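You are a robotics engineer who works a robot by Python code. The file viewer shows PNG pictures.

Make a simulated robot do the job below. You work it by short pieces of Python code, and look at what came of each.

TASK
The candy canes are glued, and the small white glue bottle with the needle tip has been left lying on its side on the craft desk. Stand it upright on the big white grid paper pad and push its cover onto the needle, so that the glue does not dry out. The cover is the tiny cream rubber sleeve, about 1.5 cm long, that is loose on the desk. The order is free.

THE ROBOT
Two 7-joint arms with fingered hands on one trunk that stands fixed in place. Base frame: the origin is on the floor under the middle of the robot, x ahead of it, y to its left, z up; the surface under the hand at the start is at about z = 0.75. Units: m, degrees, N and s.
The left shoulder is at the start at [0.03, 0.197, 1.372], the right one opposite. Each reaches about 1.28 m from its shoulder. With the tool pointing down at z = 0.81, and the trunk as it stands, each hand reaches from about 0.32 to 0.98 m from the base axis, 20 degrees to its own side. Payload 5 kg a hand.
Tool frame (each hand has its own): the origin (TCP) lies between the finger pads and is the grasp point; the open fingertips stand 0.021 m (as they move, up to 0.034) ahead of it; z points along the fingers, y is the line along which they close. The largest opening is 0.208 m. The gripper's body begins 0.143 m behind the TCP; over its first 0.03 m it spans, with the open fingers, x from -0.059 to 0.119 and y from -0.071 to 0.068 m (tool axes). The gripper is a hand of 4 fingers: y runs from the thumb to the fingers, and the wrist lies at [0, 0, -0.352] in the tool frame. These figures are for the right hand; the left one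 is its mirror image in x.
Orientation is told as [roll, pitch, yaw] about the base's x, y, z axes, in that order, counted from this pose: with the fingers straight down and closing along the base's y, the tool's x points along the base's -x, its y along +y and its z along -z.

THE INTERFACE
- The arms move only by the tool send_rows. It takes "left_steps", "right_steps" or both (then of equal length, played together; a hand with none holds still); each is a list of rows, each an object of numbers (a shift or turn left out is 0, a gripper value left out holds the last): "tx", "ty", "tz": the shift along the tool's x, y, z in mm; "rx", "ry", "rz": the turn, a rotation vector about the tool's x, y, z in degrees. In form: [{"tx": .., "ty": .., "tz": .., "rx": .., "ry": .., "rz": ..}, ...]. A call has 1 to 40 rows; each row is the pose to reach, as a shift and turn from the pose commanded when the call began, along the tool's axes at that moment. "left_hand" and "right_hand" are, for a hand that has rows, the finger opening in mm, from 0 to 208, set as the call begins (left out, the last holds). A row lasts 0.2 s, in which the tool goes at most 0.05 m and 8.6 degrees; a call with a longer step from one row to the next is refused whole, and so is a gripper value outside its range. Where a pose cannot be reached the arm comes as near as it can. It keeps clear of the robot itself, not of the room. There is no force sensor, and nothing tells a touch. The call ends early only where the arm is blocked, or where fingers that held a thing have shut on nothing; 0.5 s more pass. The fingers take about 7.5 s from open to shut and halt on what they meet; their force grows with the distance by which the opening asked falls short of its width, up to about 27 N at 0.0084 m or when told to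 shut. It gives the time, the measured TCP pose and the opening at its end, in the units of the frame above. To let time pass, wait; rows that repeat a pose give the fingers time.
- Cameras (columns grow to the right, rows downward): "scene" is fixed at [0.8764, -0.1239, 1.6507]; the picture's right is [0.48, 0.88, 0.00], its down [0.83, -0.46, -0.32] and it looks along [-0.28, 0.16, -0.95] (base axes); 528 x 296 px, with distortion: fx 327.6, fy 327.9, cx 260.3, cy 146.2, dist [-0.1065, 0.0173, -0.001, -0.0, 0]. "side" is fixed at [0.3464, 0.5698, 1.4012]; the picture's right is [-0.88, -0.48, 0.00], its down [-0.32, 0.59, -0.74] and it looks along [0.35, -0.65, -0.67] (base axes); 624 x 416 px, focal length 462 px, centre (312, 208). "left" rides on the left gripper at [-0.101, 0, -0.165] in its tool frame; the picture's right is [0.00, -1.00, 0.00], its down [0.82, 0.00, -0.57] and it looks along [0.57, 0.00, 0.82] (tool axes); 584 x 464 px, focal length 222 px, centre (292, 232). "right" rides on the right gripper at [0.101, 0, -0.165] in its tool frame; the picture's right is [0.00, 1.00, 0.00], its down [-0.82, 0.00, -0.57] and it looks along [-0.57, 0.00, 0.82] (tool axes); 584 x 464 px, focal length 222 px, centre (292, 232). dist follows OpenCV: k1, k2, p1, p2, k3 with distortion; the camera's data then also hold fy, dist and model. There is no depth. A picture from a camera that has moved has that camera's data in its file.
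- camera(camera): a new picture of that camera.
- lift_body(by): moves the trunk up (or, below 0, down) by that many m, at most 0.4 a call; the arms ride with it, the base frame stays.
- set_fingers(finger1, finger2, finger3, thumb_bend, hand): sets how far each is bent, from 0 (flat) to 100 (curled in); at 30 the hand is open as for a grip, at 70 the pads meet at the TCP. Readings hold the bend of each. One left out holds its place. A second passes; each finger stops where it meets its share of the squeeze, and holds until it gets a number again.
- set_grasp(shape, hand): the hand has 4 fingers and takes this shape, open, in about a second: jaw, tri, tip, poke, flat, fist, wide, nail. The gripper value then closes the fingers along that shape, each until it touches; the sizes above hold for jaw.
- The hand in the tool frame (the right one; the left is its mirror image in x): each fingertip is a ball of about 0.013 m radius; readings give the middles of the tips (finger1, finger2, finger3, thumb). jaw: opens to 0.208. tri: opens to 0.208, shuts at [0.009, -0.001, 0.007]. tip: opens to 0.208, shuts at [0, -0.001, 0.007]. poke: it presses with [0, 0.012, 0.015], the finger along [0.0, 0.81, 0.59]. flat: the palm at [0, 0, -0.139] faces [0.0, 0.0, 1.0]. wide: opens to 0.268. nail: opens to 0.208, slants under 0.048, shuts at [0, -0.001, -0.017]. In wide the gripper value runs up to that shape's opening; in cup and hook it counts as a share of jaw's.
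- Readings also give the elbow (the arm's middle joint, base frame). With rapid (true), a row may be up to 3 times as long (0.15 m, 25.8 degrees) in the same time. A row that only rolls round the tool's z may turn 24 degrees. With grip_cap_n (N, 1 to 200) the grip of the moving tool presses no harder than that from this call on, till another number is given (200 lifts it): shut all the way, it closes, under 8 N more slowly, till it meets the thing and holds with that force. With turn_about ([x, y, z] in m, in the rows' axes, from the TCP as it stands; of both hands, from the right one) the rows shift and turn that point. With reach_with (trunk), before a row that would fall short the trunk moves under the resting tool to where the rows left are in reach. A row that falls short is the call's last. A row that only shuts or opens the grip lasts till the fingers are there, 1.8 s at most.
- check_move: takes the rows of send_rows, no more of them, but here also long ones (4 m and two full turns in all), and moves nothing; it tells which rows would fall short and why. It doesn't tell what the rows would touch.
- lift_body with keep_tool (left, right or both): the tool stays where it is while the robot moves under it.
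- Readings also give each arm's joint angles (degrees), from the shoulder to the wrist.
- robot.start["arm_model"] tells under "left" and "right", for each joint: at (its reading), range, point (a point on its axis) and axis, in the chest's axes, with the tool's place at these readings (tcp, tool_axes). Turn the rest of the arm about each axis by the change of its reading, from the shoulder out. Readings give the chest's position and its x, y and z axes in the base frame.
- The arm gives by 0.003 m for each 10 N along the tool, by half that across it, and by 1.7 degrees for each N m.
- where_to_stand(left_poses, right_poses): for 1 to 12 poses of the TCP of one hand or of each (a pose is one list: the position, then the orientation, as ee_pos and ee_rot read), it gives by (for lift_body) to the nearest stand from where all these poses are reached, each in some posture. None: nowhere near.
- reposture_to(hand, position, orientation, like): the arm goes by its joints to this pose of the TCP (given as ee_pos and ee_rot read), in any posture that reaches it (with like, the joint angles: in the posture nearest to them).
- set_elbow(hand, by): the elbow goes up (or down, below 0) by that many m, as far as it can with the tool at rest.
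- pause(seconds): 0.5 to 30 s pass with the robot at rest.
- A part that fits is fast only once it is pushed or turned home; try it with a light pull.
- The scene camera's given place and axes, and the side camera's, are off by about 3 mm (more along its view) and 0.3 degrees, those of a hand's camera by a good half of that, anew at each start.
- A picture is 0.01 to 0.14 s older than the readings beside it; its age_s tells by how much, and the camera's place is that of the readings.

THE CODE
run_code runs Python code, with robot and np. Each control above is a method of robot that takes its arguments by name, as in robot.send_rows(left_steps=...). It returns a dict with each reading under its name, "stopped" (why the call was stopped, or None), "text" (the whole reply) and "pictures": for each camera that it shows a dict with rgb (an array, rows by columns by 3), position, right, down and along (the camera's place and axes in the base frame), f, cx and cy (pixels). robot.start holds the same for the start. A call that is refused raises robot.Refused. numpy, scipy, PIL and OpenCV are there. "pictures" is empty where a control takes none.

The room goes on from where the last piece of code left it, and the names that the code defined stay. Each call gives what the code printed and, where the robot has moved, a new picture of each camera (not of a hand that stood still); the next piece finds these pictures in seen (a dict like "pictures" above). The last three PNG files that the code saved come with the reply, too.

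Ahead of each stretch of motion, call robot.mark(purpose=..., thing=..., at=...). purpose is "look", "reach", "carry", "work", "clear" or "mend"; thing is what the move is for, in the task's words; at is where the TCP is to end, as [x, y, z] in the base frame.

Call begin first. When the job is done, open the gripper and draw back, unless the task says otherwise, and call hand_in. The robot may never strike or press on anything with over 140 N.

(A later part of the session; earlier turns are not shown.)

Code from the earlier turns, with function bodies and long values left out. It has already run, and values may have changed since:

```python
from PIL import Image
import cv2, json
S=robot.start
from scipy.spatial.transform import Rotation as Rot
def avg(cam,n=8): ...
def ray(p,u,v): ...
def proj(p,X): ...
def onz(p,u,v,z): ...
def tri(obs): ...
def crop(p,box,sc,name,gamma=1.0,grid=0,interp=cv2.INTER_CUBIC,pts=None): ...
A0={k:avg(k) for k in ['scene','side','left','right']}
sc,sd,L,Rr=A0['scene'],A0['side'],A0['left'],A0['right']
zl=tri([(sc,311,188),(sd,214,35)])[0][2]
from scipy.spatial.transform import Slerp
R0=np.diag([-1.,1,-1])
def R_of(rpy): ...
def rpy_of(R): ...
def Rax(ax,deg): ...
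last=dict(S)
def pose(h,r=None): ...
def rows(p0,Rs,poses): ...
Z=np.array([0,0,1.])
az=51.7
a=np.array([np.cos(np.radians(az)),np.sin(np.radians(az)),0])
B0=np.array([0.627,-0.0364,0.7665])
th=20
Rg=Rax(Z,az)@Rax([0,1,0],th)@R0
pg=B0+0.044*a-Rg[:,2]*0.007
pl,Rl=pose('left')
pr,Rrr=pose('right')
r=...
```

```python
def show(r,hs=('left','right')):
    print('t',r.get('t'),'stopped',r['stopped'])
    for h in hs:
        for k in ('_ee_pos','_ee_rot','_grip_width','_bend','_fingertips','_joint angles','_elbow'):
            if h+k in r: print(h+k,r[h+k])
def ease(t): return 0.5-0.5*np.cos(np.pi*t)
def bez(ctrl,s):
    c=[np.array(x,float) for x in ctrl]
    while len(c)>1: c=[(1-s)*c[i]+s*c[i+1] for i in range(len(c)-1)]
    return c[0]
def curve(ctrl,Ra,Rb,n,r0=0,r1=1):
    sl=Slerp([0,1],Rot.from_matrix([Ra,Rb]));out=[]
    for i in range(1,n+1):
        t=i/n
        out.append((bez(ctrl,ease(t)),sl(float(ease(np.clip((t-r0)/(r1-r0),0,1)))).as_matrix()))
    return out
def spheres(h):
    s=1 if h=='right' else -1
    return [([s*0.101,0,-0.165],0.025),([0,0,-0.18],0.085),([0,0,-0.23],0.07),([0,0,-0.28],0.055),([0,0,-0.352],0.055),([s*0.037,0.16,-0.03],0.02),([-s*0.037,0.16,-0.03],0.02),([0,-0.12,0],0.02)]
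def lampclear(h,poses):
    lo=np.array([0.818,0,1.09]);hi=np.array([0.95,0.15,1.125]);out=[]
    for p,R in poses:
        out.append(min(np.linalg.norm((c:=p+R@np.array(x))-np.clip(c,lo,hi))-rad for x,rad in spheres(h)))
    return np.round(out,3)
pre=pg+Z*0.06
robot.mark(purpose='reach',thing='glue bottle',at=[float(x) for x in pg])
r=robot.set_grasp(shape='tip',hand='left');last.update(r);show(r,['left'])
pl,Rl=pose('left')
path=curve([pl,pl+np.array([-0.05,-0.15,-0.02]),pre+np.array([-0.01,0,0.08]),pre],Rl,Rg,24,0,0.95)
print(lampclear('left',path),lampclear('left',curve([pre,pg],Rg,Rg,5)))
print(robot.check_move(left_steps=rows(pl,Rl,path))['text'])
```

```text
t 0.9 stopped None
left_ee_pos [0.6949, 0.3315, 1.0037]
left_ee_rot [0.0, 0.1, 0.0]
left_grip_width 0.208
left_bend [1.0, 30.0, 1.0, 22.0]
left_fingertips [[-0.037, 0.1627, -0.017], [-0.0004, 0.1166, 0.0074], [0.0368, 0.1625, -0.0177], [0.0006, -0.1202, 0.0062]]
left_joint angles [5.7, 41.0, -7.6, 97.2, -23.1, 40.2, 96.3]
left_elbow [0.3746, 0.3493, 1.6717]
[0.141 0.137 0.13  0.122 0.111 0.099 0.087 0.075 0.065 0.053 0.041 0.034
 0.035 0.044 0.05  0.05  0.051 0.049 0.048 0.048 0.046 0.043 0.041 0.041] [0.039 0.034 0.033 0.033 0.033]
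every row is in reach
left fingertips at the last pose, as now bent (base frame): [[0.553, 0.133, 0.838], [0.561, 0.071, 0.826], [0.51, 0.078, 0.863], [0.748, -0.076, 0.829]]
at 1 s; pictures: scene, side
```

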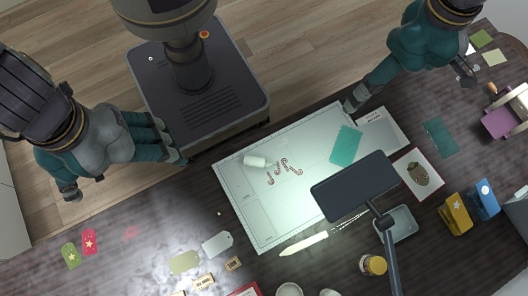

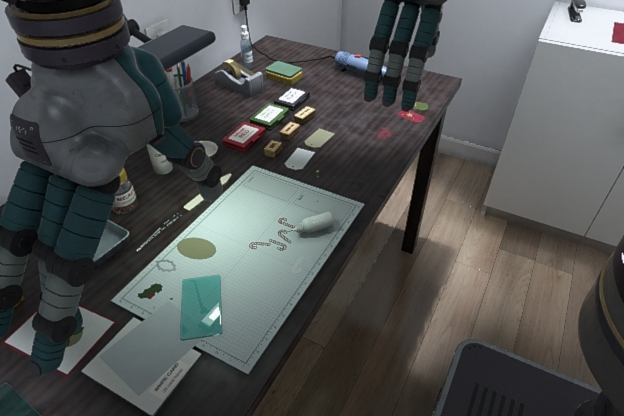

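```python
pg=B0+0.046*a-Rg[:,2]*0.007
pre=pg+Z*0.05
path=curve([pl,pl+np.array([-0.07,-0.15,-0.03]),pre+np.array([-0.01,0,0.08]),pre],Rl,Rg,24,0,0.95)
print(lampclear('left',path).min())
robot.mark(purpose='reach',thing='glue bottle',at=[float(x) for x in pg])
r=robot.send_rows(left_steps=rows(pl,Rl,path),left_hand=50);last.update(r);show(r,['left'])
print(pre)
A1={k:avg(k,6) for k in ['scene','side','left']}
crop(A1['left'],(220,130,370,280),7,'a.png',1,10,pts=proj(A1['left'],[B0,B0+0.046*a,B0+0.094*a])-0.5)
```

```text
0.036
t 7.0 stopped None
left_ee_pos [0.6561, 0.003, 0.8229]
left_ee_rot [0.1, 20.0, 51.7]
left_grip_width 0.0506
left_bend [3.0, 61.0, 1.0, 60.0]
left_fingertips [[-0.0374, 0.1585, -0.0139], [0.0001, 0.0368, 0.0077], [0.0367, 0.1589, -0.0148], [0.0004, -0.0409, 0.0051]]
left_joint angles [-6.4, 68.0, -6.8, 85.5, 4.7, 39.1, 142.9]
left_elbow [0.4873, 0.2018, 1.5164]
[0.65699367 0.00157858 0.82307785]
at 7 s; pictures: scene, left, side, a.png
```

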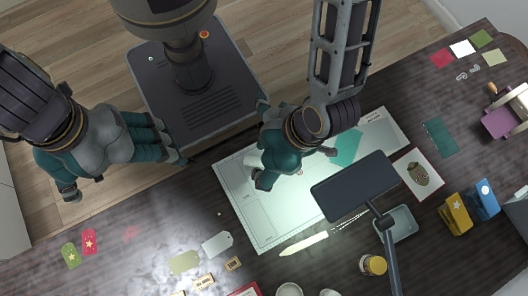

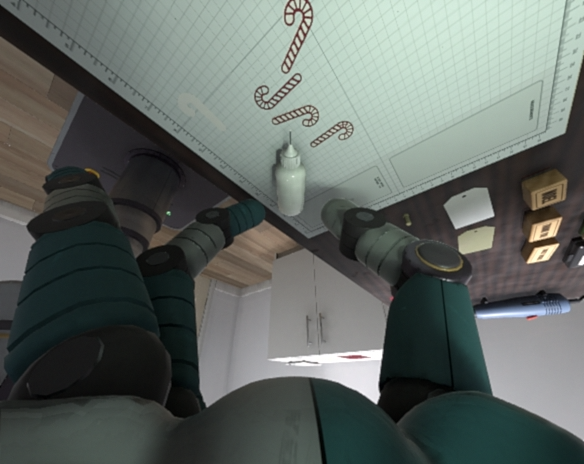

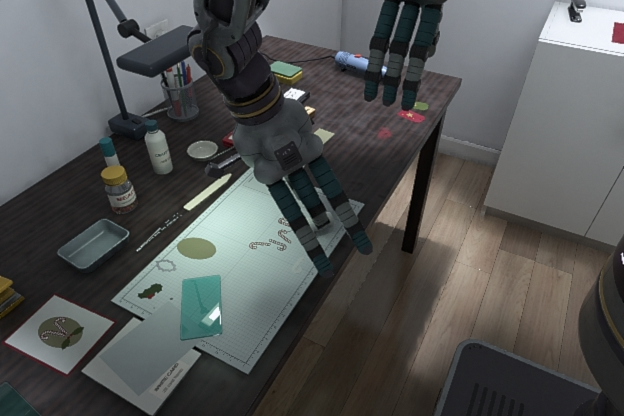

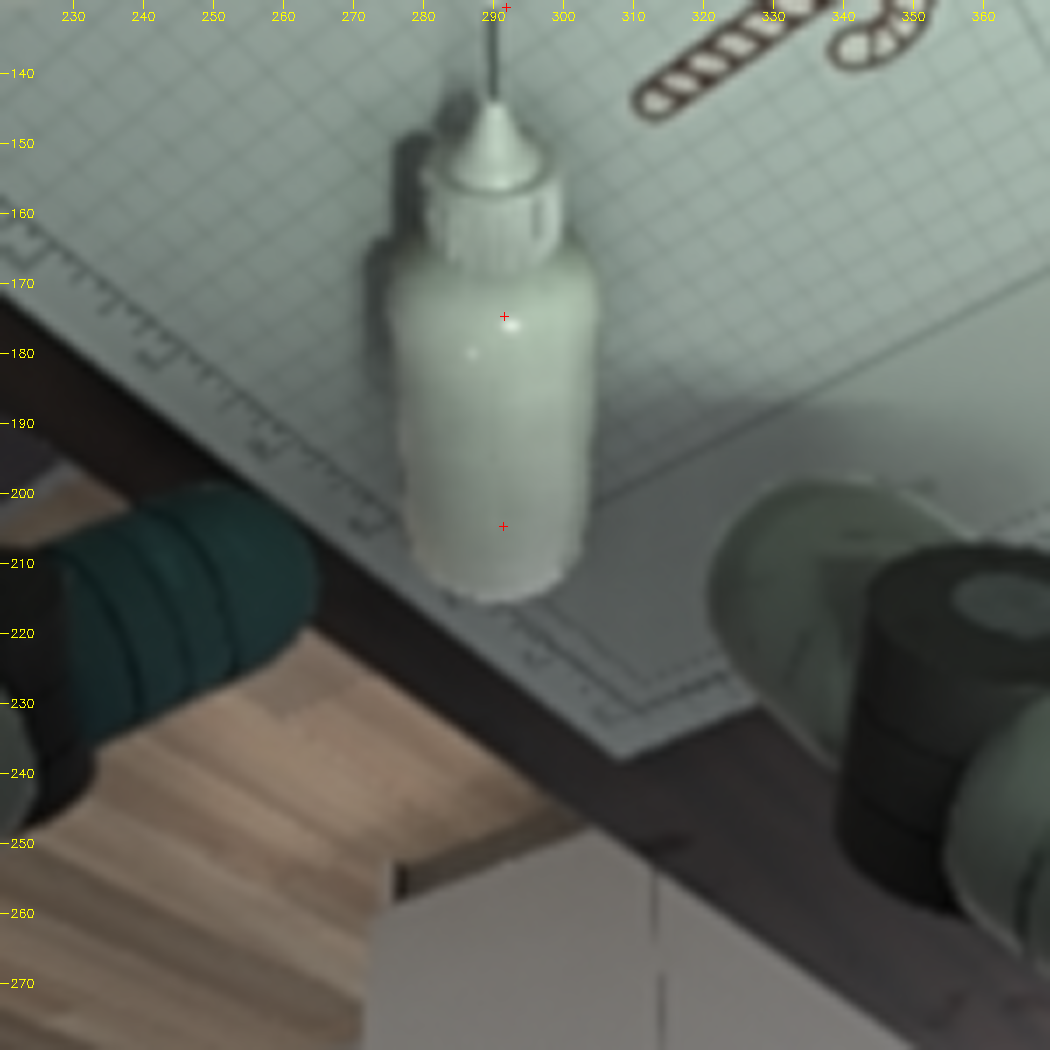

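```python
L1=A1['left']
print(tri([(L1,308.3+.5,238.2+.5),(Rr,388.3+.5,151.7+.5),(L,511.8+.5,198+.5)]))
print(tri([(L1,290+.5,131+.5),(L,456.5+.5,153.8+.5)]))
crop(L1,(255,115,325,225),10,'a.png',1,10)
crop(L1,(390,200,425,240),20,'b.png',0.6,5)
def rect(p,z,x0=0.57,x1=0.89,y0=-0.2,y1=0.15,res=0.0005):
    xs=np.arange(x1,x0,-res);ys=np.arange(y1,y0,-res)
    X,Y=np.meshgrid(xs,ys,indexing='ij')
    uv=proj(p,np.stack([X.ravel(),Y.ravel(),np.full(X.size,z)],1))-0.5
    return cv2.remap(p['rgb'].astype(np.float32),uv[:,0].reshape(X.shape).astype(np.float32),uv[:,1].reshape(X.shape).astype(np.float32),cv2.INTER_CUBIC)
i1=rect(L,0.752);i2=rect(L1,0.752)
Image.fromarray(np.clip(np.hstack([i1,i2]),0,255).astype(np.uint8)).save('c.png')
for z in (0.750,0.752,0.754):
    g1=rect(L,z,0.66,0.76,-0.02,0.1).mean(2);g2=rect(L1,z,0.66,0.76,-0.02,0.1).mean(2)
    g1-=cv2.GaussianBlur(g1,(0,0),12);g2-=cv2.GaussianBlur(g2,(0,0),12)
    W=np.eye(2,3,dtype=np.float32)
    print(z,cv2.findTransformECC(g1,g2,W,cv2.MOTION_TRANSLATION,(3,100,1e-6),None,9)[1][:,2]*0.5)
```

```text
(array([ 0.59195457, -0.12317985,  0.75392153]), [array([-0.35, -0.59]), array([-0.35,  0.52]), array([0.27, 0.48])])
(array([0.68393499, 0.03769101, 0.76496973]), [array([ 0.42, -0.86]), array([0.11, 0.43])])
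0.75 [-0.08786006  1.3703244 ]
0.752 [0.5216045 1.2359865]
0.754 [1.1272355 1.1415838]
at 7 s; pictures: a.png, b.png, c.png
```

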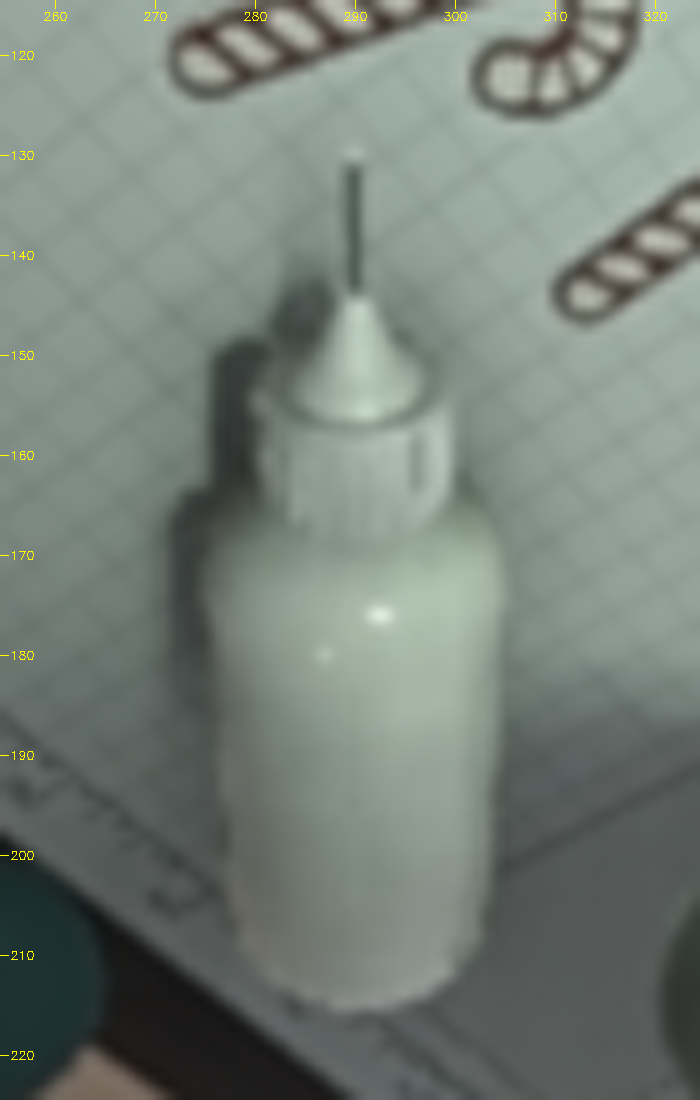

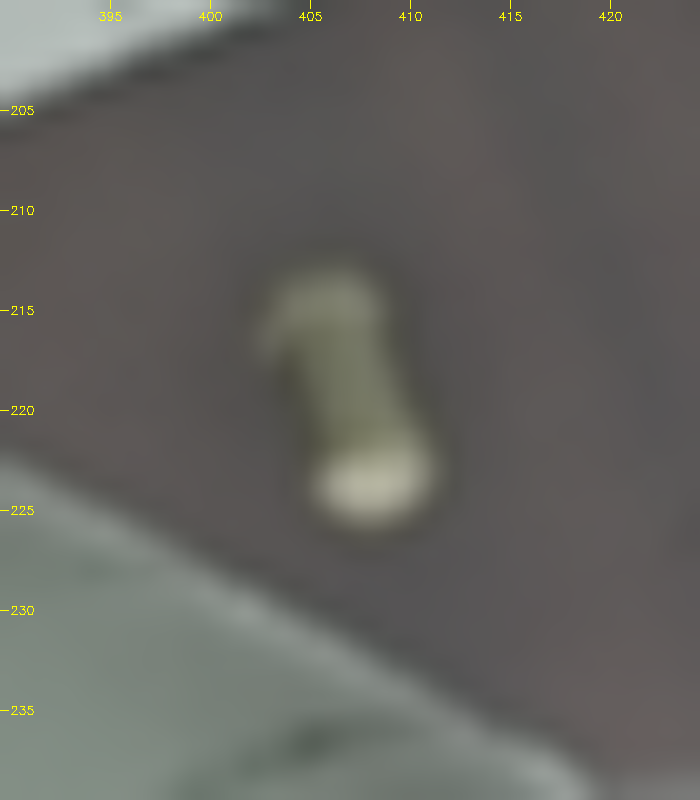

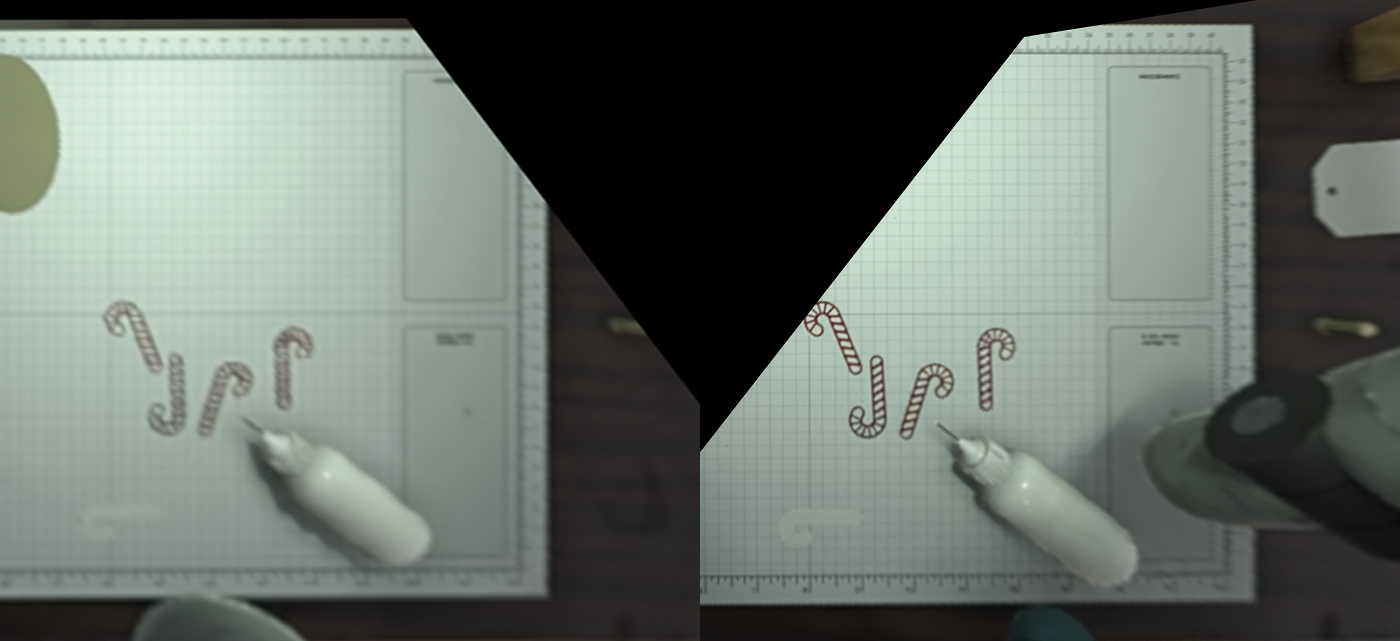

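```python
from scipy.optimize import least_squares
views={'L0':('left',L),'L1':('left',L1),'R0':('right',Rr),'sd':('side',sd),'sc':('scene',sc)}
ims=[rect(p,0.756,0.57,0.89,-0.15,0.33,0.0007) for c,p in views.values()]
ims.append(np.zeros_like(ims[0]))
Image.fromarray(np.clip(np.vstack([np.hstack(ims[:2]),np.hstack(ims[2:4]),np.hstack(ims[4:])]),0,255).astype(np.uint8)).save('a.png')
print(L1['position'])
```

```text
[0.7505 0.12   0.946 ]
at 7 s; pictures: a.png
```

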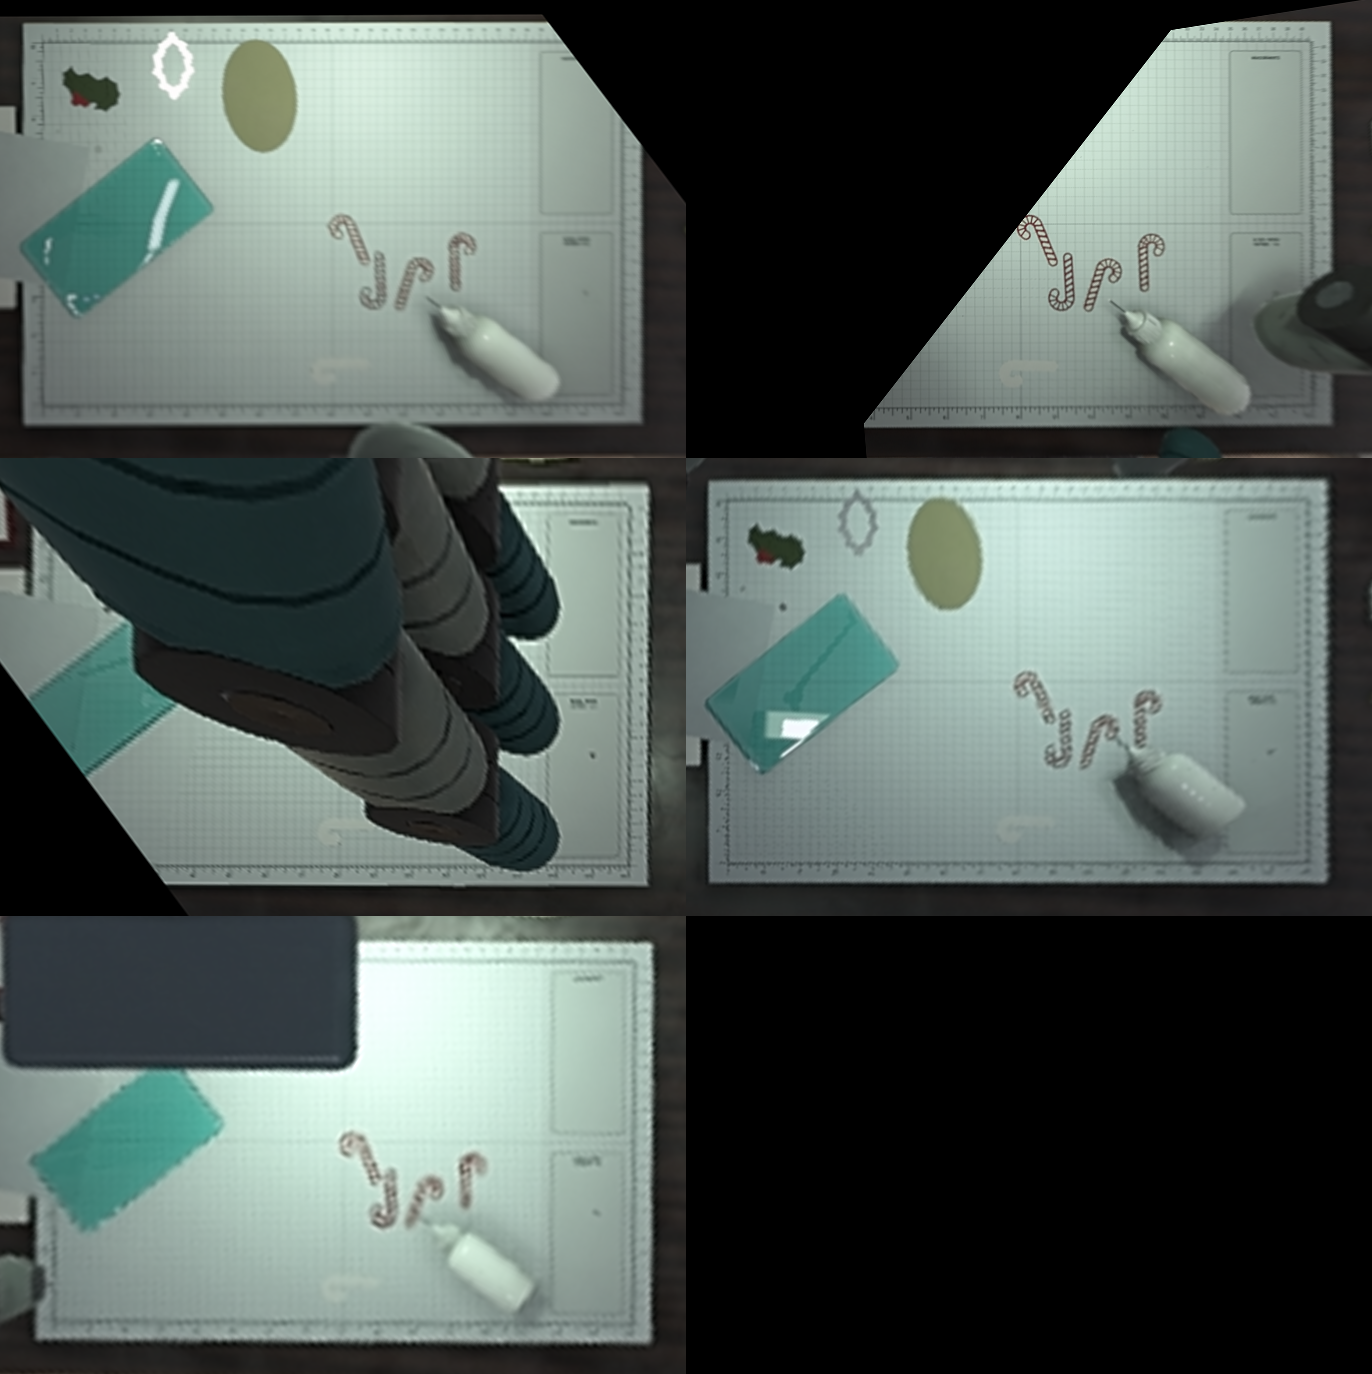

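```python
ZP=0.756
def patch(p,x,y,hw,z=ZP,res=0.0005):
    g=rect(p,z,x-hw-1e-6,x+hw,y-hw-1e-6,y+hw,res).mean(2).astype(np.float32)
    return g
def match(pa,pb,x,y,hw,init=(0,0),z=ZP):
    g1=patch(pa,x,y,hw,z);g2=patch(pb,x+init[0],y+init[1],hw+0.006,z)
    G1=patch(pa,x,y,hw+0.006,z)
    f=lambda g: cv2.GaussianBlur(g,(0,0),3)-cv2.GaussianBlur(g,(0,0),8)
    g1=np.ascontiguousarray(f(G1)[12:-12,12:-12]);g2=f(g2)
    cc=cv2.matchTemplate(g2,g1,cv2.TM_CCOEFF_NORMED)
    i,j=np.unravel_index(cc.argmax(),cc.shape)
    if min(i,j)==0 or i==cc.shape[0]-1 or j==cc.shape[1]-1: return None,0
    di=0.5*(cc[i-1,j]-cc[i+1,j])/(cc[i-1,j]-2*cc[i,j]+cc[i+1,j]);dj=0.5*(cc[i,j-1]-cc[i,j+1])/(cc[i,j-1]-2*cc[i,j]+cc[i,j+1])
    return np.array([x+init[0]-(i+di-12)*0.0005,y+init[1]-(j+dj-12)*0.0005,z]),cc.max()
F={'nr':(0.600,-0.112,.018),'fr':(0.865,-0.112,.014),'nl':(0.6,0.307,.018),'fl':(0.865,0.307,.012),'b1':(0.854,-0.055,.014),'b2':(0.73,-0.06,.02),'b3':(0.73,-0.088,.02),
   'c1':(0.73,0.09,.016),'c2':(0.682,0.068,.014),'c3':(0.718,0.008,.014),'gh':(0.632,0.10,.016),'ho':(0.828,0.266,.025),'dot':(0.685,-0.08,.008)}
vis={'L0':['nr','nl','fl','b2','b3','c1','c2','c3','gh','ho','dot'],'L1':['nr','fr','b1','b2','b3','c2','c3','gh'],'R0':['nr','fr','b3','dot'],'sc':['nr','fr','b1','b2','b3','c1','c2','c3','gh','dot']}
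ini={'L0':(0,0),'L1':(0,-0.002),'R0':(-0.003,-0.005),'sc':(-0.002,-0.007)}
OBS=[('sd',k,proj(sd,[v[0],v[1],ZP])) for k,v in F.items()]
for vn,ks in vis.items():
    for k in ks:
        X,c=match(sd,views[vn][1],*F[k],ini[vn])
        print(vn,k,None if X is None else ((X[:2]-F[k][:2])*1000).round(1),round(float(c),2))
        if X is not None and c>0.8: OBS.append((vn,k,proj(views[vn][1],X)))
def corr(p,e):
    C=np.stack([p['right'],p['down'],p['along']],1)
    U,_,Vt=np.linalg.svd(C);C=U@Vt
    q=dict(p);q['position']=p['position']+C@e[:3]*1e-3
    C=C@Rot.from_rotvec(np.radians(e[3:])).as_matrix()
    q['right'],q['down'],q['along']=C.T
    return q
cams=['left','right','side','scene']
def BA():
    ks=list(F)
    def res(x):
        E={c:x[6*i:6*i+6] for i,c in enumerate(cams)};z=x[24]*1e-3+ZP;XY=x[25:].reshape(-1,2)*1e-3
        V={n:corr(p,E[c]) for n,(c,p) in views.items()}
        o=[(proj(V[vn],[*(XY[ks.index(k)]+F[k][:2]),z])-uv)/0.25 for vn,k,uv in OBS]
        for c in cams: o.append(E[c]/(np.array([3,3,5,.3,.3,.3])*(0.55 if c in('left','right') else 1)))
        return np.concatenate(o)
    s=least_squares(res,np.zeros(25+2*len(ks)),loss='soft_l1')
    cov=np.linalg.inv(s.jac.T@s.jac)
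    print('z',s.x[24]*1e-3+ZP,'+-',np.sqrt(cov[24,24]),'rms',np.sqrt(np.mean(s.fun**2)))
    E={c:s.x[6*i:6*i+6] for i,c in enumerate(cams)}
    for c in cams: print(c,E[c].round(2))
    return E,s.x[24]*1e-3+ZP
E,zp=BA()
Lc=corr(L1,E['left']);L0c=corr(L,E['left']);sdc=corr(sd,E['side']);scc=corr(sc,E['scene']);R0c=corr(Rr,E['right'])
print('tip',tri([(Lc,290.4,131),(L0c,457,154.3),(scc,276.2,164.8),(sdc,287.3,231.8)]))
print('cone top',tri([(Lc,290.6,144.5),(scc,272.1,164.3),(sdc,293,230.2)]))
print('cover top',tri([(scc,219,214),(sdc,317.6,171.2),(R0c,353.9,220.5),(Lc,408.7,223.8)]))
print('cover foot',tri([(sdc,317.6,176.3),(Lc,406.4,215.8),(R0c,352.3,216.5)]))
pl,Rl=pose('left')
for t in np.array(last['left_fingertips'])[[1,3]]: print(proj(Lc,pl+Rl@t)-.5,proj(L1,pl+Rl@t)-.5)
```

```text
L0 nr [ 0.8 -0. ] 0.97
L0 nl [-0.5 -0.2] 0.98
L0 fl [ 0.  -0.8] 0.98
L0 b2 [ 0.4 -0.4] 0.98
L0 b3 [ 0.4 -0.2] 0.96
L0 c1 [-0.2 -0.6] 0.9
L0 c2 [ 0.2 -0.6] 0.95
L0 c3 [-0.3 -0.6] 0.9
L0 gh [-0.5 -0.7] 0.91
L0 ho [-0.4 -0.7] 0.99
L0 dot [ 0.7 -0.7] 0.95
L1 nr [-0.4 -3. ] 0.98
L1 fr [ 0.2 -2.3] 0.96
L1 b1 [ 1.  -2.7] 0.95
L1 b2 [ 0. -3.] 0.95
L1 b3 [ 0.1 -2.8] 0.93
L1 c2 [-0.8 -2.3] 0.92
L1 c3 [-0.6 -2.6] 0.88
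L1 gh [-2. -2.] 0.91
R0 nr [-2.3 -4.3] 0.97
R0 fr [-3.5 -5.2] 0.96
R0 b3 [-2.4 -5. ] 0.89
R0 dot [-2.4 -5.6] 0.95
sc nr [-1.9 -6.8] 0.97
sc fr [-3.3 -7.9] 0.97
sc b1 [-2.4 -8.8] 0.97
sc b2 [-2.2 -8. ] 0.96
sc b3 [-2.4 -8. ] 0.95
sc c1 [-1.6 -8.4] 0.81
sc c2 [-1.5 -7.9] 0.88
sc c3 [-2.7 -7.9] 0.87
sc gh [-1.2 -7.6] 0.91
sc dot [-2.  -8.3] 0.95
z 0.7553871473161999 +- 2.059949642535067 rms 0.412979665622818
left [-0.56 -2.26  0.38 -0.07  0.08  0.23]
right [ 1.53  1.51  0.88 -0.1   0.14  0.01]
side [0.31 0.59 1.04 0.07 0.   0.07]
scene [ 2.29 -0.33 -3.24  0.05  0.24 -0.31]
tip (array([0.68601823, 0.04088047, 0.76987778]), [array([0.01, 0.78]), array([0.23, 0.33]), array([0.39, 0.33]), array([0.2 , 0.36])])
cone top (array([0.67867054, 0.03137375, 0.77014374]), [array([-0.02,  0.43]), array([0.25, 0.15]), array([0.29, 0.06])])
cover top (array([ 0.72816002, -0.16220288,  0.76360331]), [array([-0.31, -0.32]), array([-0.08,  0.18]), array([0.01, 0.21]), array([ 0.54, -0.28])])
cover foot (array([ 0.72768339, -0.16261794,  0.74940197]), [array([0.14, 0.01]), array([-0.56, -0.21]), array([-0.1 ,  0.44])])
[248.84137432 213.16792809] [248.71291658 210.79686601]
[335.62531168 215.10454205] [335.31281849 213.05677536]
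at 7 s; pictures: none, as the robot has not moved
```

```python
zb=zp+0.0145
tip=onz(Lc,290.4,131.2,zb);ct=onz(Lc,290.6,144.6,zb)
bt=onz(Lc,290.8,216.2,zb+0.0135)
print(tip,ct,bt)
for v,ul,ur in [(173,275.2,305),(190,276.6,304),(205,277.8,303.2)]:
    A_,B_=onz(Lc,ul+.5,v+.5,zb),onz(Lc,ur+.5,v+.5,zb);print(v,np.linalg.norm(A_-B_),(A_+B_)/2,(tip-(A_+B_)/2)@a)
for nm,uv in dict(bottom=(243.3,159.5),shoulder=(264.5,162.3),sh0=(262.5,162.1)).items(): X=onz(scc,uv[0]+.5,uv[1]+.5,zb);print(nm,X,(tip-X)@a)
d=tip-bt;print(np.degrees(np.arctan2(d[1],d[0])),np.linalg.norm(d[:2]))
def ring(c,ax,rad,n=24):
    u=np.cross(ax,[0.3,0.1,1]);u/=np.linalg.norm(u);w=np.cross(ax,u)
    return [c+rad*(np.cos(t)*u+np.sin(t)*w) for t in np.linspace(0,2*np.pi,n,endpoint=False)]
B0=np.array([bt[0],bt[1],zb])
pts=ring(B0,a,.0145)+ring(B0+.046*a,a,.0145)+ring(B0+.055*a,a,.0145)+[tip]
Image.fromarray(np.hstack([crop(L1,(255,125,325,225),8,None,1,10,pts=proj(Lc,pts)-.5),crop(sd,(282,200,340,250),16,None,1,10,pts=proj(sdc,pts)-.5)])).save('a.png')
print(Rl.T@(B0+.046*a-pl))
```

```text
[0.68632922 0.04128863 0.76988715] [0.67877544 0.03148142 0.76988715] [ 0.62790733 -0.03322089  0.78338715]
173 0.029561522451642213 [0.65893254 0.00642121 0.76988715] 0.04434302285504374
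190 0.029521457026710034 [ 0.64471624 -0.0118808   0.76988715] 0.06751696858045399
205 0.02961707872002715 [ 0.62999344 -0.03087959  0.76988715] 0.09155164955878138
bottom [ 0.62882268 -0.03271648  0.76988715] 0.09371881319969853
shoulder [0.66452695 0.01566924 0.76988715] 0.03361809049030163
sh0 [0.66132836 0.01102595 0.76988715] 0.03924445260981852
51.90049391892007 0.09468255700912236
[-0.01822682 -0.00041089  0.04978044]
at 7 s; pictures: a.png
```

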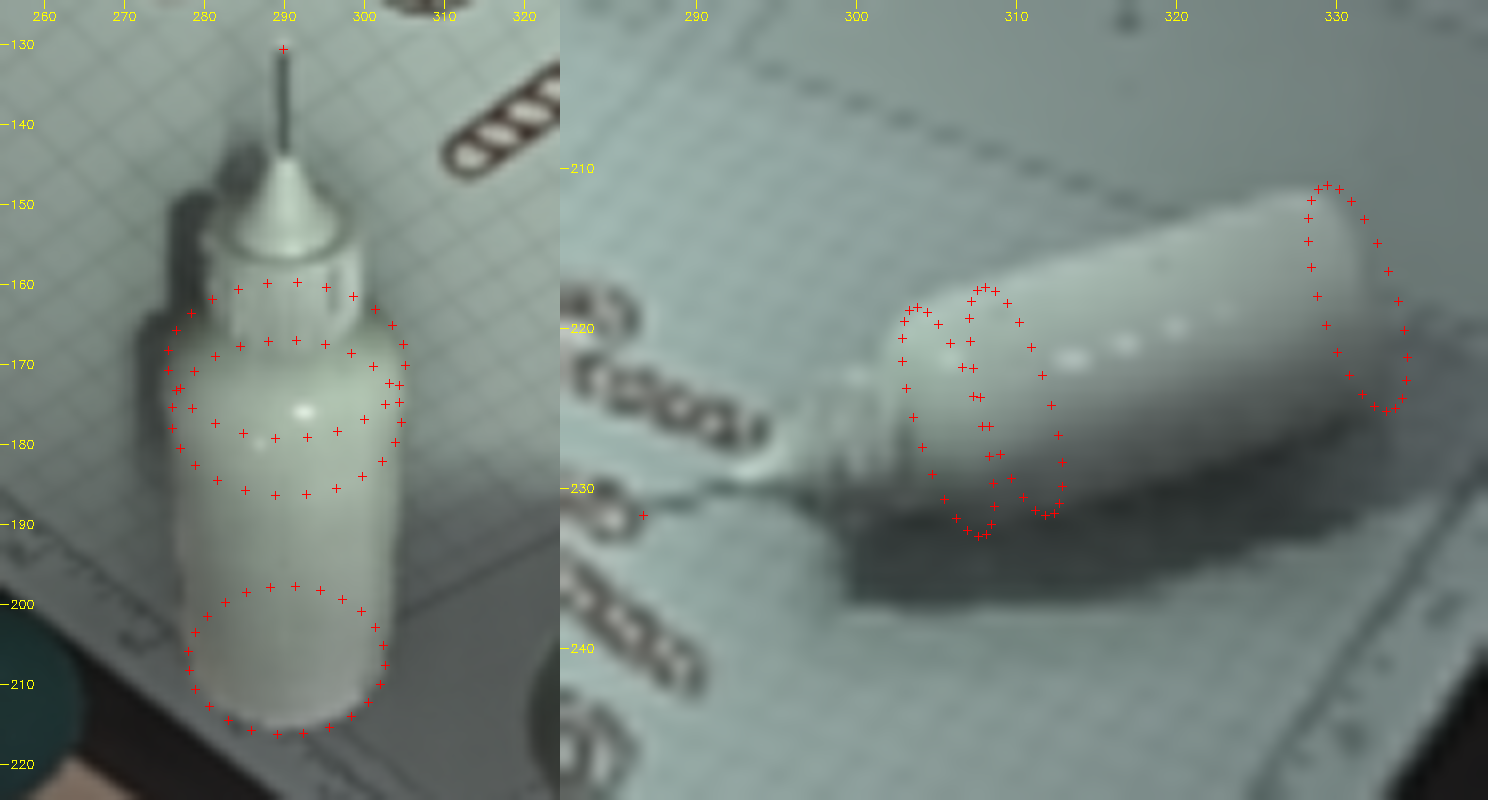

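```python
pinchL=np.array([0,-0.0024,0.0064])
pg=B0+0.046*a+Z*0.001-Rl@pinchL
print(pg,lampclear('left',[(pg,Rl)]))
robot.mark(purpose='reach',thing='glue bottle',at=[float(x) for x in pg])
r=robot.send_rows(left_steps=rows(pl,Rl,curve([pl,pg+Z*0.025,pg],Rl,Rl,7)));last.update(r);show(r,['left'])
L2=avg('left',6);L2c=corr(L2,E['left'])
crop(L2,(240,130,350,270),7,'a.png',1,10,pts=proj(L2c,pts)-.5)
```

```text
[0.65590001 0.00607831 0.77690511] [0.032]
t 9.0 stopped None
left_ee_pos [0.6556, 0.0047, 0.7801]
left_ee_rot [-0.5, 20.2, 51.4]
left_grip_width 0.0503
left_bend [0.0, 61.0, 1.0, 60.0]
left_fingertips [[-0.0368, 0.1647, -0.0198], [0.0001, 0.0368, 0.0077], [0.0367, 0.1589, -0.0148], [0.0003, -0.0388, 0.0058]]
left_joint angles [-4.3, 72.1, -6.0, 82.9, 3.9, 37.1, 142.0]
left_elbow [0.4954, 0.2024, 1.4813]
at 9 s; pictures: scene, left, side, a.png
```

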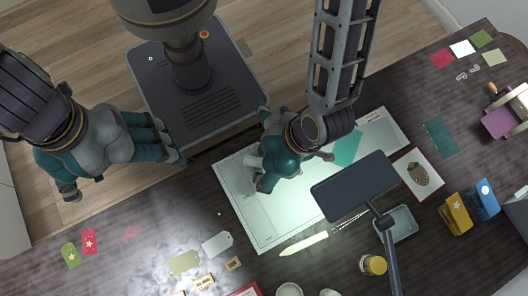

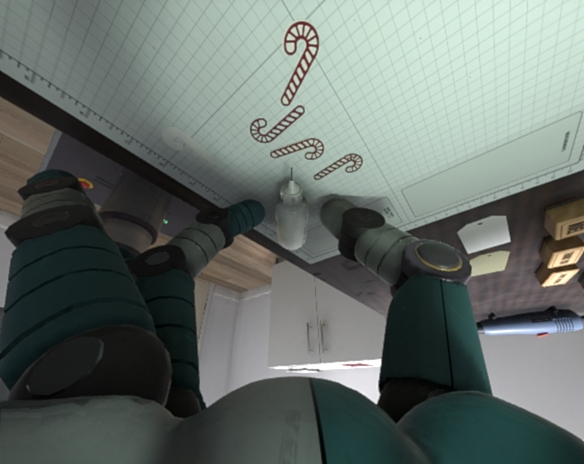

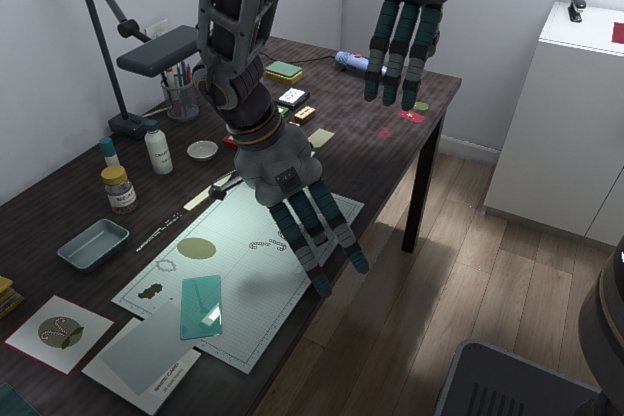

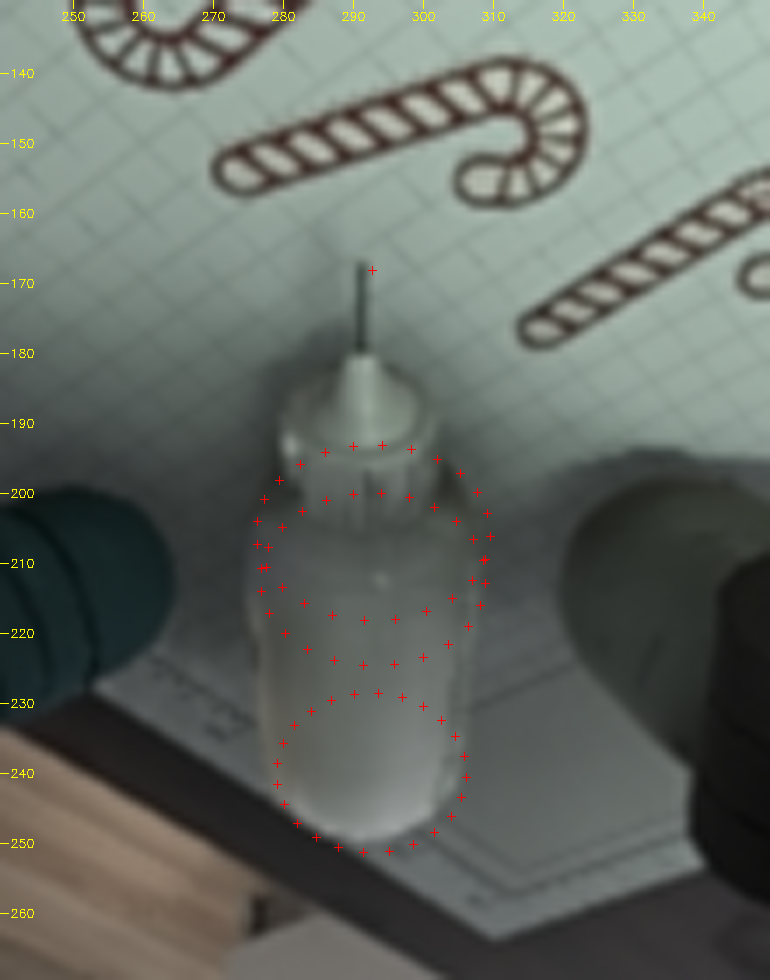

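```python
def pnp(ref,p,cs,z,hw=0.012):
    ob=[]
    for x,y in cs:
        X,c=match(ref,p,x,y,hw,(0,0),z)
        if X is not None and c>0.8: ob.append(([x,y,z],proj(p,X)))
    Xs=np.array([o[0] for o in ob]);U=np.array([o[1] for o in ob])
    s=least_squares(lambda e:np.concatenate([((proj(corr(p,e),Xs)-U)/0.2).ravel(),e/np.array([4,4,4,1,1,1])]),np.zeros(6),loss='soft_l1')
    print(len(ob),'pts',s.x.round(2),'rms px',(0.2*np.sqrt(np.mean(s.fun[:-6]**2))).round(2))
    return corr(p,s.x)
cs=[(0.722,0.088),(0.71,0.075),(0.68,0.066),(0.70,0.035),(0.72,0.004),(0.692,0.01),(0.732,-0.055),(0.85,-0.055),(0.86,-0.11),(0.632,0.1),(0.605,-0.108),(0.735,-0.1),(0.857,-0.02)]
q=pnp(Lc,L2c,cs,zp)
print(L2c['position'],q['position'],Lc['position'])
pl2,Rl2=pose('left')
for p_,(pp_,RR) in [(L,pose('left',S)),(L1,(pl,Rl)),(L2,(pl2,Rl2))]:
    print((RR.T@(p_['position']-pp_)).round(4),(RR.T@p_['along']).round(4),(RR.T@p_['right']).round(4))
Image.fromarray(np.clip(np.hstack([rect(Lc,zp),rect(q,zp)]),0,255).astype(np.uint8)).save('a.png')
crop(L2,(190,170,400,280),6,'b.png',0.6,10,pts=proj(q,pts)-.5)
```

```text
9 pts [ 1.58  1.38 -1.24  0.01 -0.09 -0.12] rms px 0.11
[0.74977889 0.12491682 0.89913512] [0.75114698 0.12412764 0.90098815] [0.75066451 0.12112985 0.94394102]
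[-0.1012  0.0003 -0.1645] [ 0.572  -0.0023  0.8202] [-0.004 -1.    -0.   ]
[-0.0992 -0.0013 -0.1671] [ 0.5714 -0.0029  0.8206] [-6.3e-03 -1.0e+00  8.0e-04]
[-0.1006 -0.0006 -0.166 ] [ 0.5697 -0.0011  0.8219] [-0.006  -1.      0.0028]
at 9 s; pictures: a.png, b.png
```

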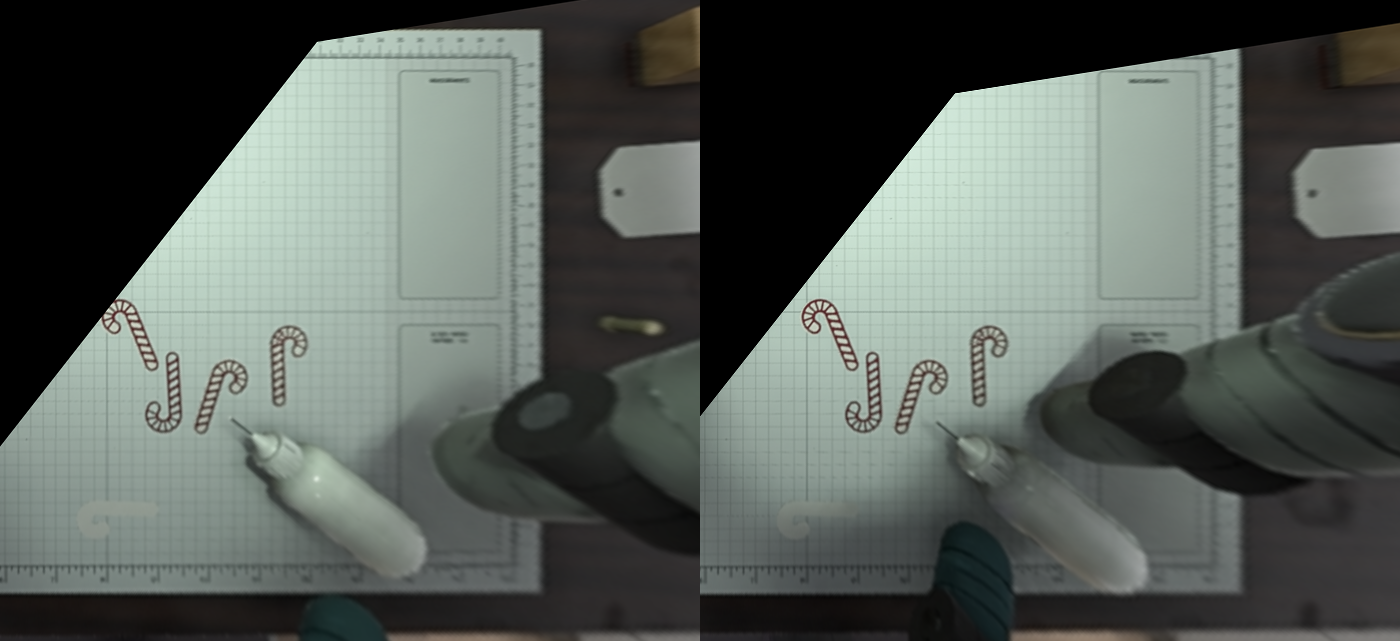

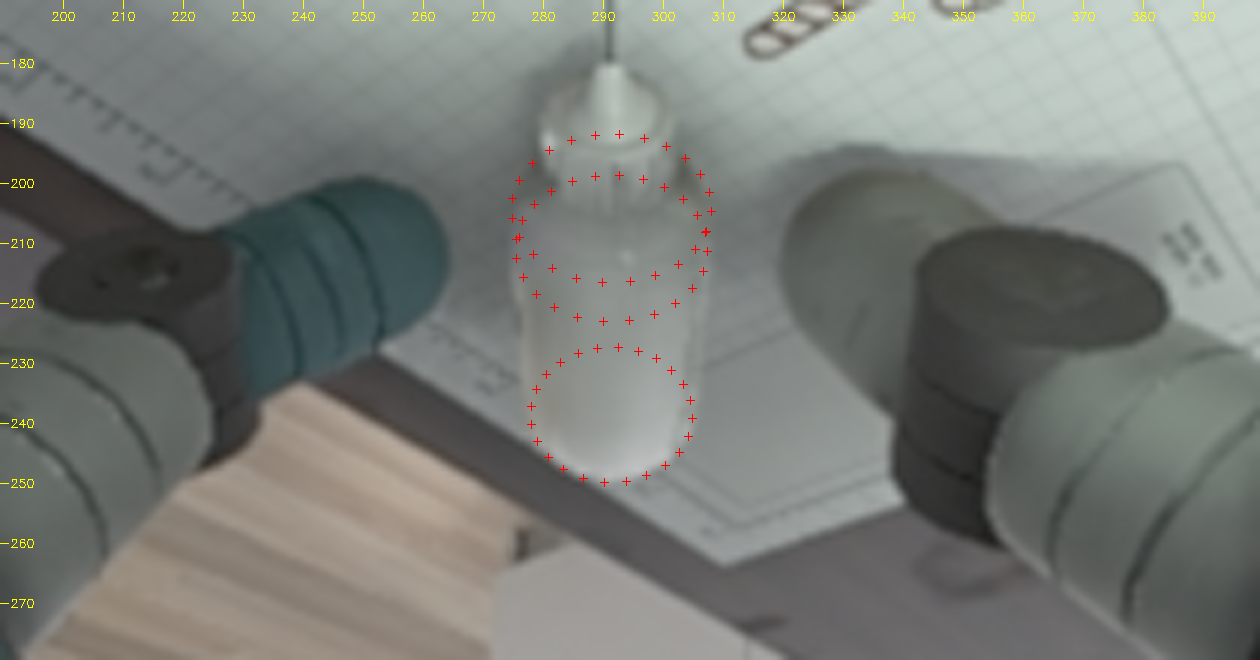

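```python
sd2=avg('side',6);sc2=avg('scene',6)
ft=np.array([[0,0.0372,0.0077],[0,-0.0398,0.0055],[-0.037,0.163,-0.018],[0.037,0.159,-0.0148]])
W=[pl2+Rl2@t for t in ft]
def outline(p,c,rad):
    d=c-p['position'];return proj(p,ring(c,d/np.linalg.norm(d),rad,16))-.5
Image.fromarray(np.hstack([crop(sd2,(290,205,380,305),8,None,0.55,10,pts=np.vstack([outline(sdc,c,.013) for c in W])),crop(sc2,(230,95,300,195),8,None,0.6,10,pts=np.vstack([outline(scc,c,.013) for c in W]))])).save('a.png')
print(last['text'])
def fk(h,r):
    m=S['arm_model'][h];p=np.array(m['tcp']);Rm=np.array(m['tool_axes']).T
    for i in range(6,-1,-1):
        Q=Rax(m['axis'][i],r[h+'_joint angles'][i]-m['at'][i]);c=np.array(m['point'][i]);p=c+Q@(p-c);Rm=Q@Rm
    C=np.array(r['chest axes']).T
    return np.array(r['chest position'])+C@p,C@Rm
for r_ in (S,last):
    p_,R_=fk('left',r_);print(p_,rpy_of(R_),r_['left_ee_pos'])
```

```text
t: 9.0
left_ee_pos: [0.6556, 0.0047, 0.7801]
left_ee_rot: [-0.5, 20.2, 51.4]
left_grip_width: 0.0503
left_shape: tip
left_bend: [0.0, 61.0, 1.0, 60.0]
left_fingertips: [[-0.0368, 0.1647, -0.0198], [0.0001, 0.0368, 0.0077], [0.0367, 0.1589, -0.0148], [0.0003, -0.0388, 0.0058]]
left_joint angles: [-4.3, 72.1, -6.0, 82.9, 3.9, 37.1, 142.0]
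left_elbow: [0.4954, 0.2024, 1.4813]
right_ee_pos: [0.5837, -0.2905, 0.9866]
right_ee_rot: [0.0, 0.2, -0.1]
right_grip_width: 0.2077
right_shape: jaw
right_bend: [30.0, 30.0, 30.0, 30.0]
right_fingertips: [[0.0371, 0.1163, 0.0097], [0.0004, 0.1165, 0.0088], [-0.0359, 0.1161, 0.0083], [-0.001, -0.1188, 0.0065]]
right_joint angles: [13.7, 34.6, 4.5, 116.5, -43.9, 33.1, -62.0]
right_elbow: [0.331, -0.3868, 1.6922]
left joints allow a turn about the tool's z of: [360.0, -60.0]
trunk travel left (down, up): [-0.224, 0.266]
chest position: [0.0056, -0.001, 1.3704]
chest axes: [[1.0, 0.0, -0.004], [0.0, 1.0, 0.0009], [0.004, -0.0009, 1.0]]
[0.69183676 0.33065672 1.00858875] [-0.05192287 -0.2424532  -0.00520095] [0.6952, 0.3318, 1.0034]
[0.6531831  0.00393201 0.78506644] [-0.63766527 19.91202643 51.309241  ] [0.6556, 0.0047, 0.7801]
at 9 s; pictures: a.png
```

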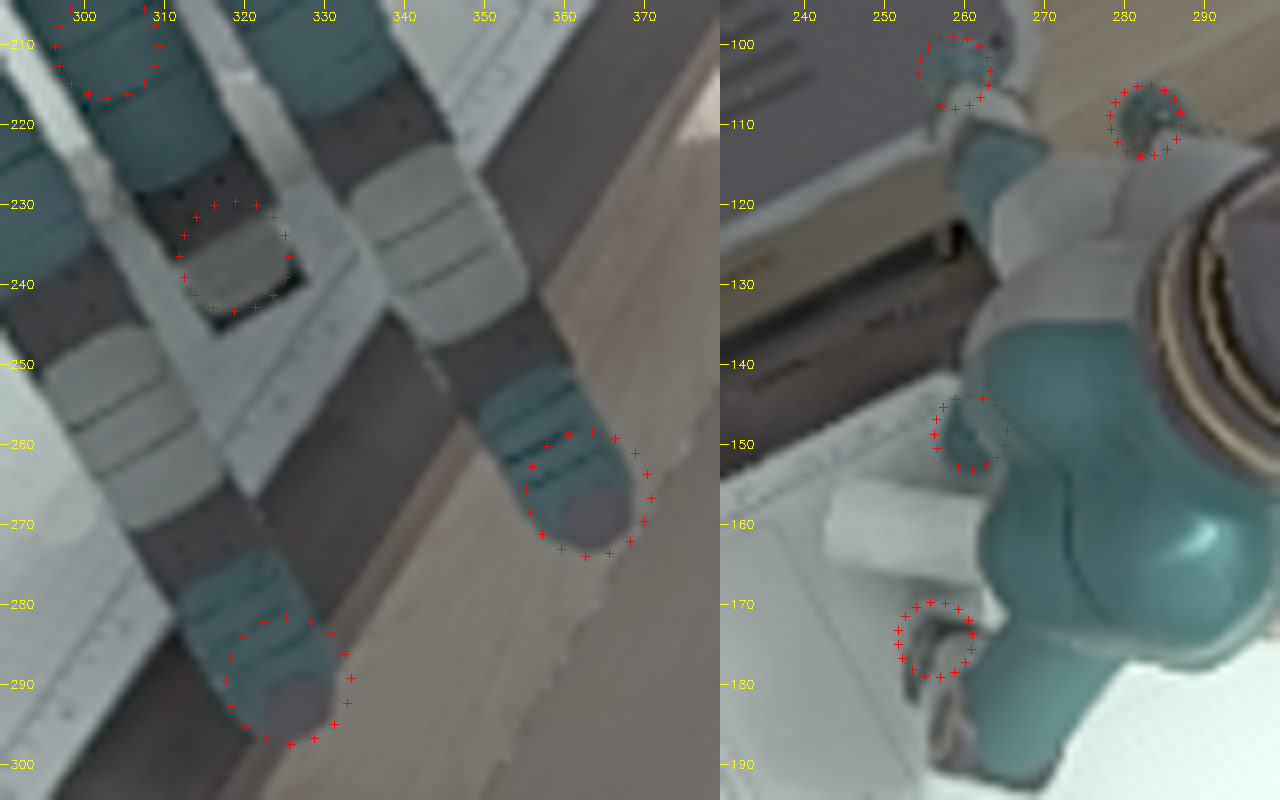

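```python
def Cm(p): return np.stack([p['right'],p['down'],p['along']],1)
def tcp_from_cam(h,p):
    s=1 if h=='right' else -1
    Ct=np.array([[0,s,0],[-s*0.8211,0,-0.5708],[-s*0.5708,0,0.8211]]).T
    R=Cm(p)@Ct.T
    return p['position']-R@np.array([s*0.101,0,-0.165]),R
for p_ in (Lc,q): t_,R_=tcp_from_cam('left',p_);print(t_.round(4),rpy_of(R_).round(2))
tg=pl2-Z*0.0025+Rl2[:,1]*0.0007
robot.mark(purpose='reach',thing='glue bottle',at=[float(x) for x in tg])
r=robot.send_rows(left_steps=rows(pl2,Rl2,curve([pl2,tg],Rl2,Rl2,2)));last.update(r);show(r,['left'])
L3=avg('left',6);q3=pnp(Lc,corr(L3,E['left']),cs,zp)
t_,R_=tcp_from_cam('left',q3);print(t_.round(4),rpy_of(R_).round(2))
crop(L3,(190,170,400,280),6,'b.png',0.6,10,pts=proj(q3,pts)-.5)
```

```text
[0.6571 0.0018 0.8237] [3.000e-02 2.012e+01 5.193e+01]
[0.6577 0.0046 0.781 ] [-0.31 20.18 51.66]
t 9.5 stopped None
left_ee_pos [0.6557, 0.0048, 0.78]
left_ee_rot [-0.5, 20.1, 51.3]
left_grip_width 0.05
left_bend [0.0, 61.0, 1.0, 60.0]
left_fingertips [[-0.0368, 0.1647, -0.0198], [0.0001, 0.0368, 0.0077], [0.0367, 0.1589, -0.0148], [0.0003, -0.0388, 0.0058]]
left_joint angles [-4.2, 72.1, -6.0, 82.9, 3.9, 37.1, 141.8]
left_elbow [0.4962, 0.2085, 1.4807]
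9 pts [ 1.43  1.16 -1.16 -0.03 -0.03 -0.08] rms px 0.12
[0.6577 0.0047 0.781 ] [-0.45 20.24 51.59]
at 11 s; pictures: scene, side, b.png
```

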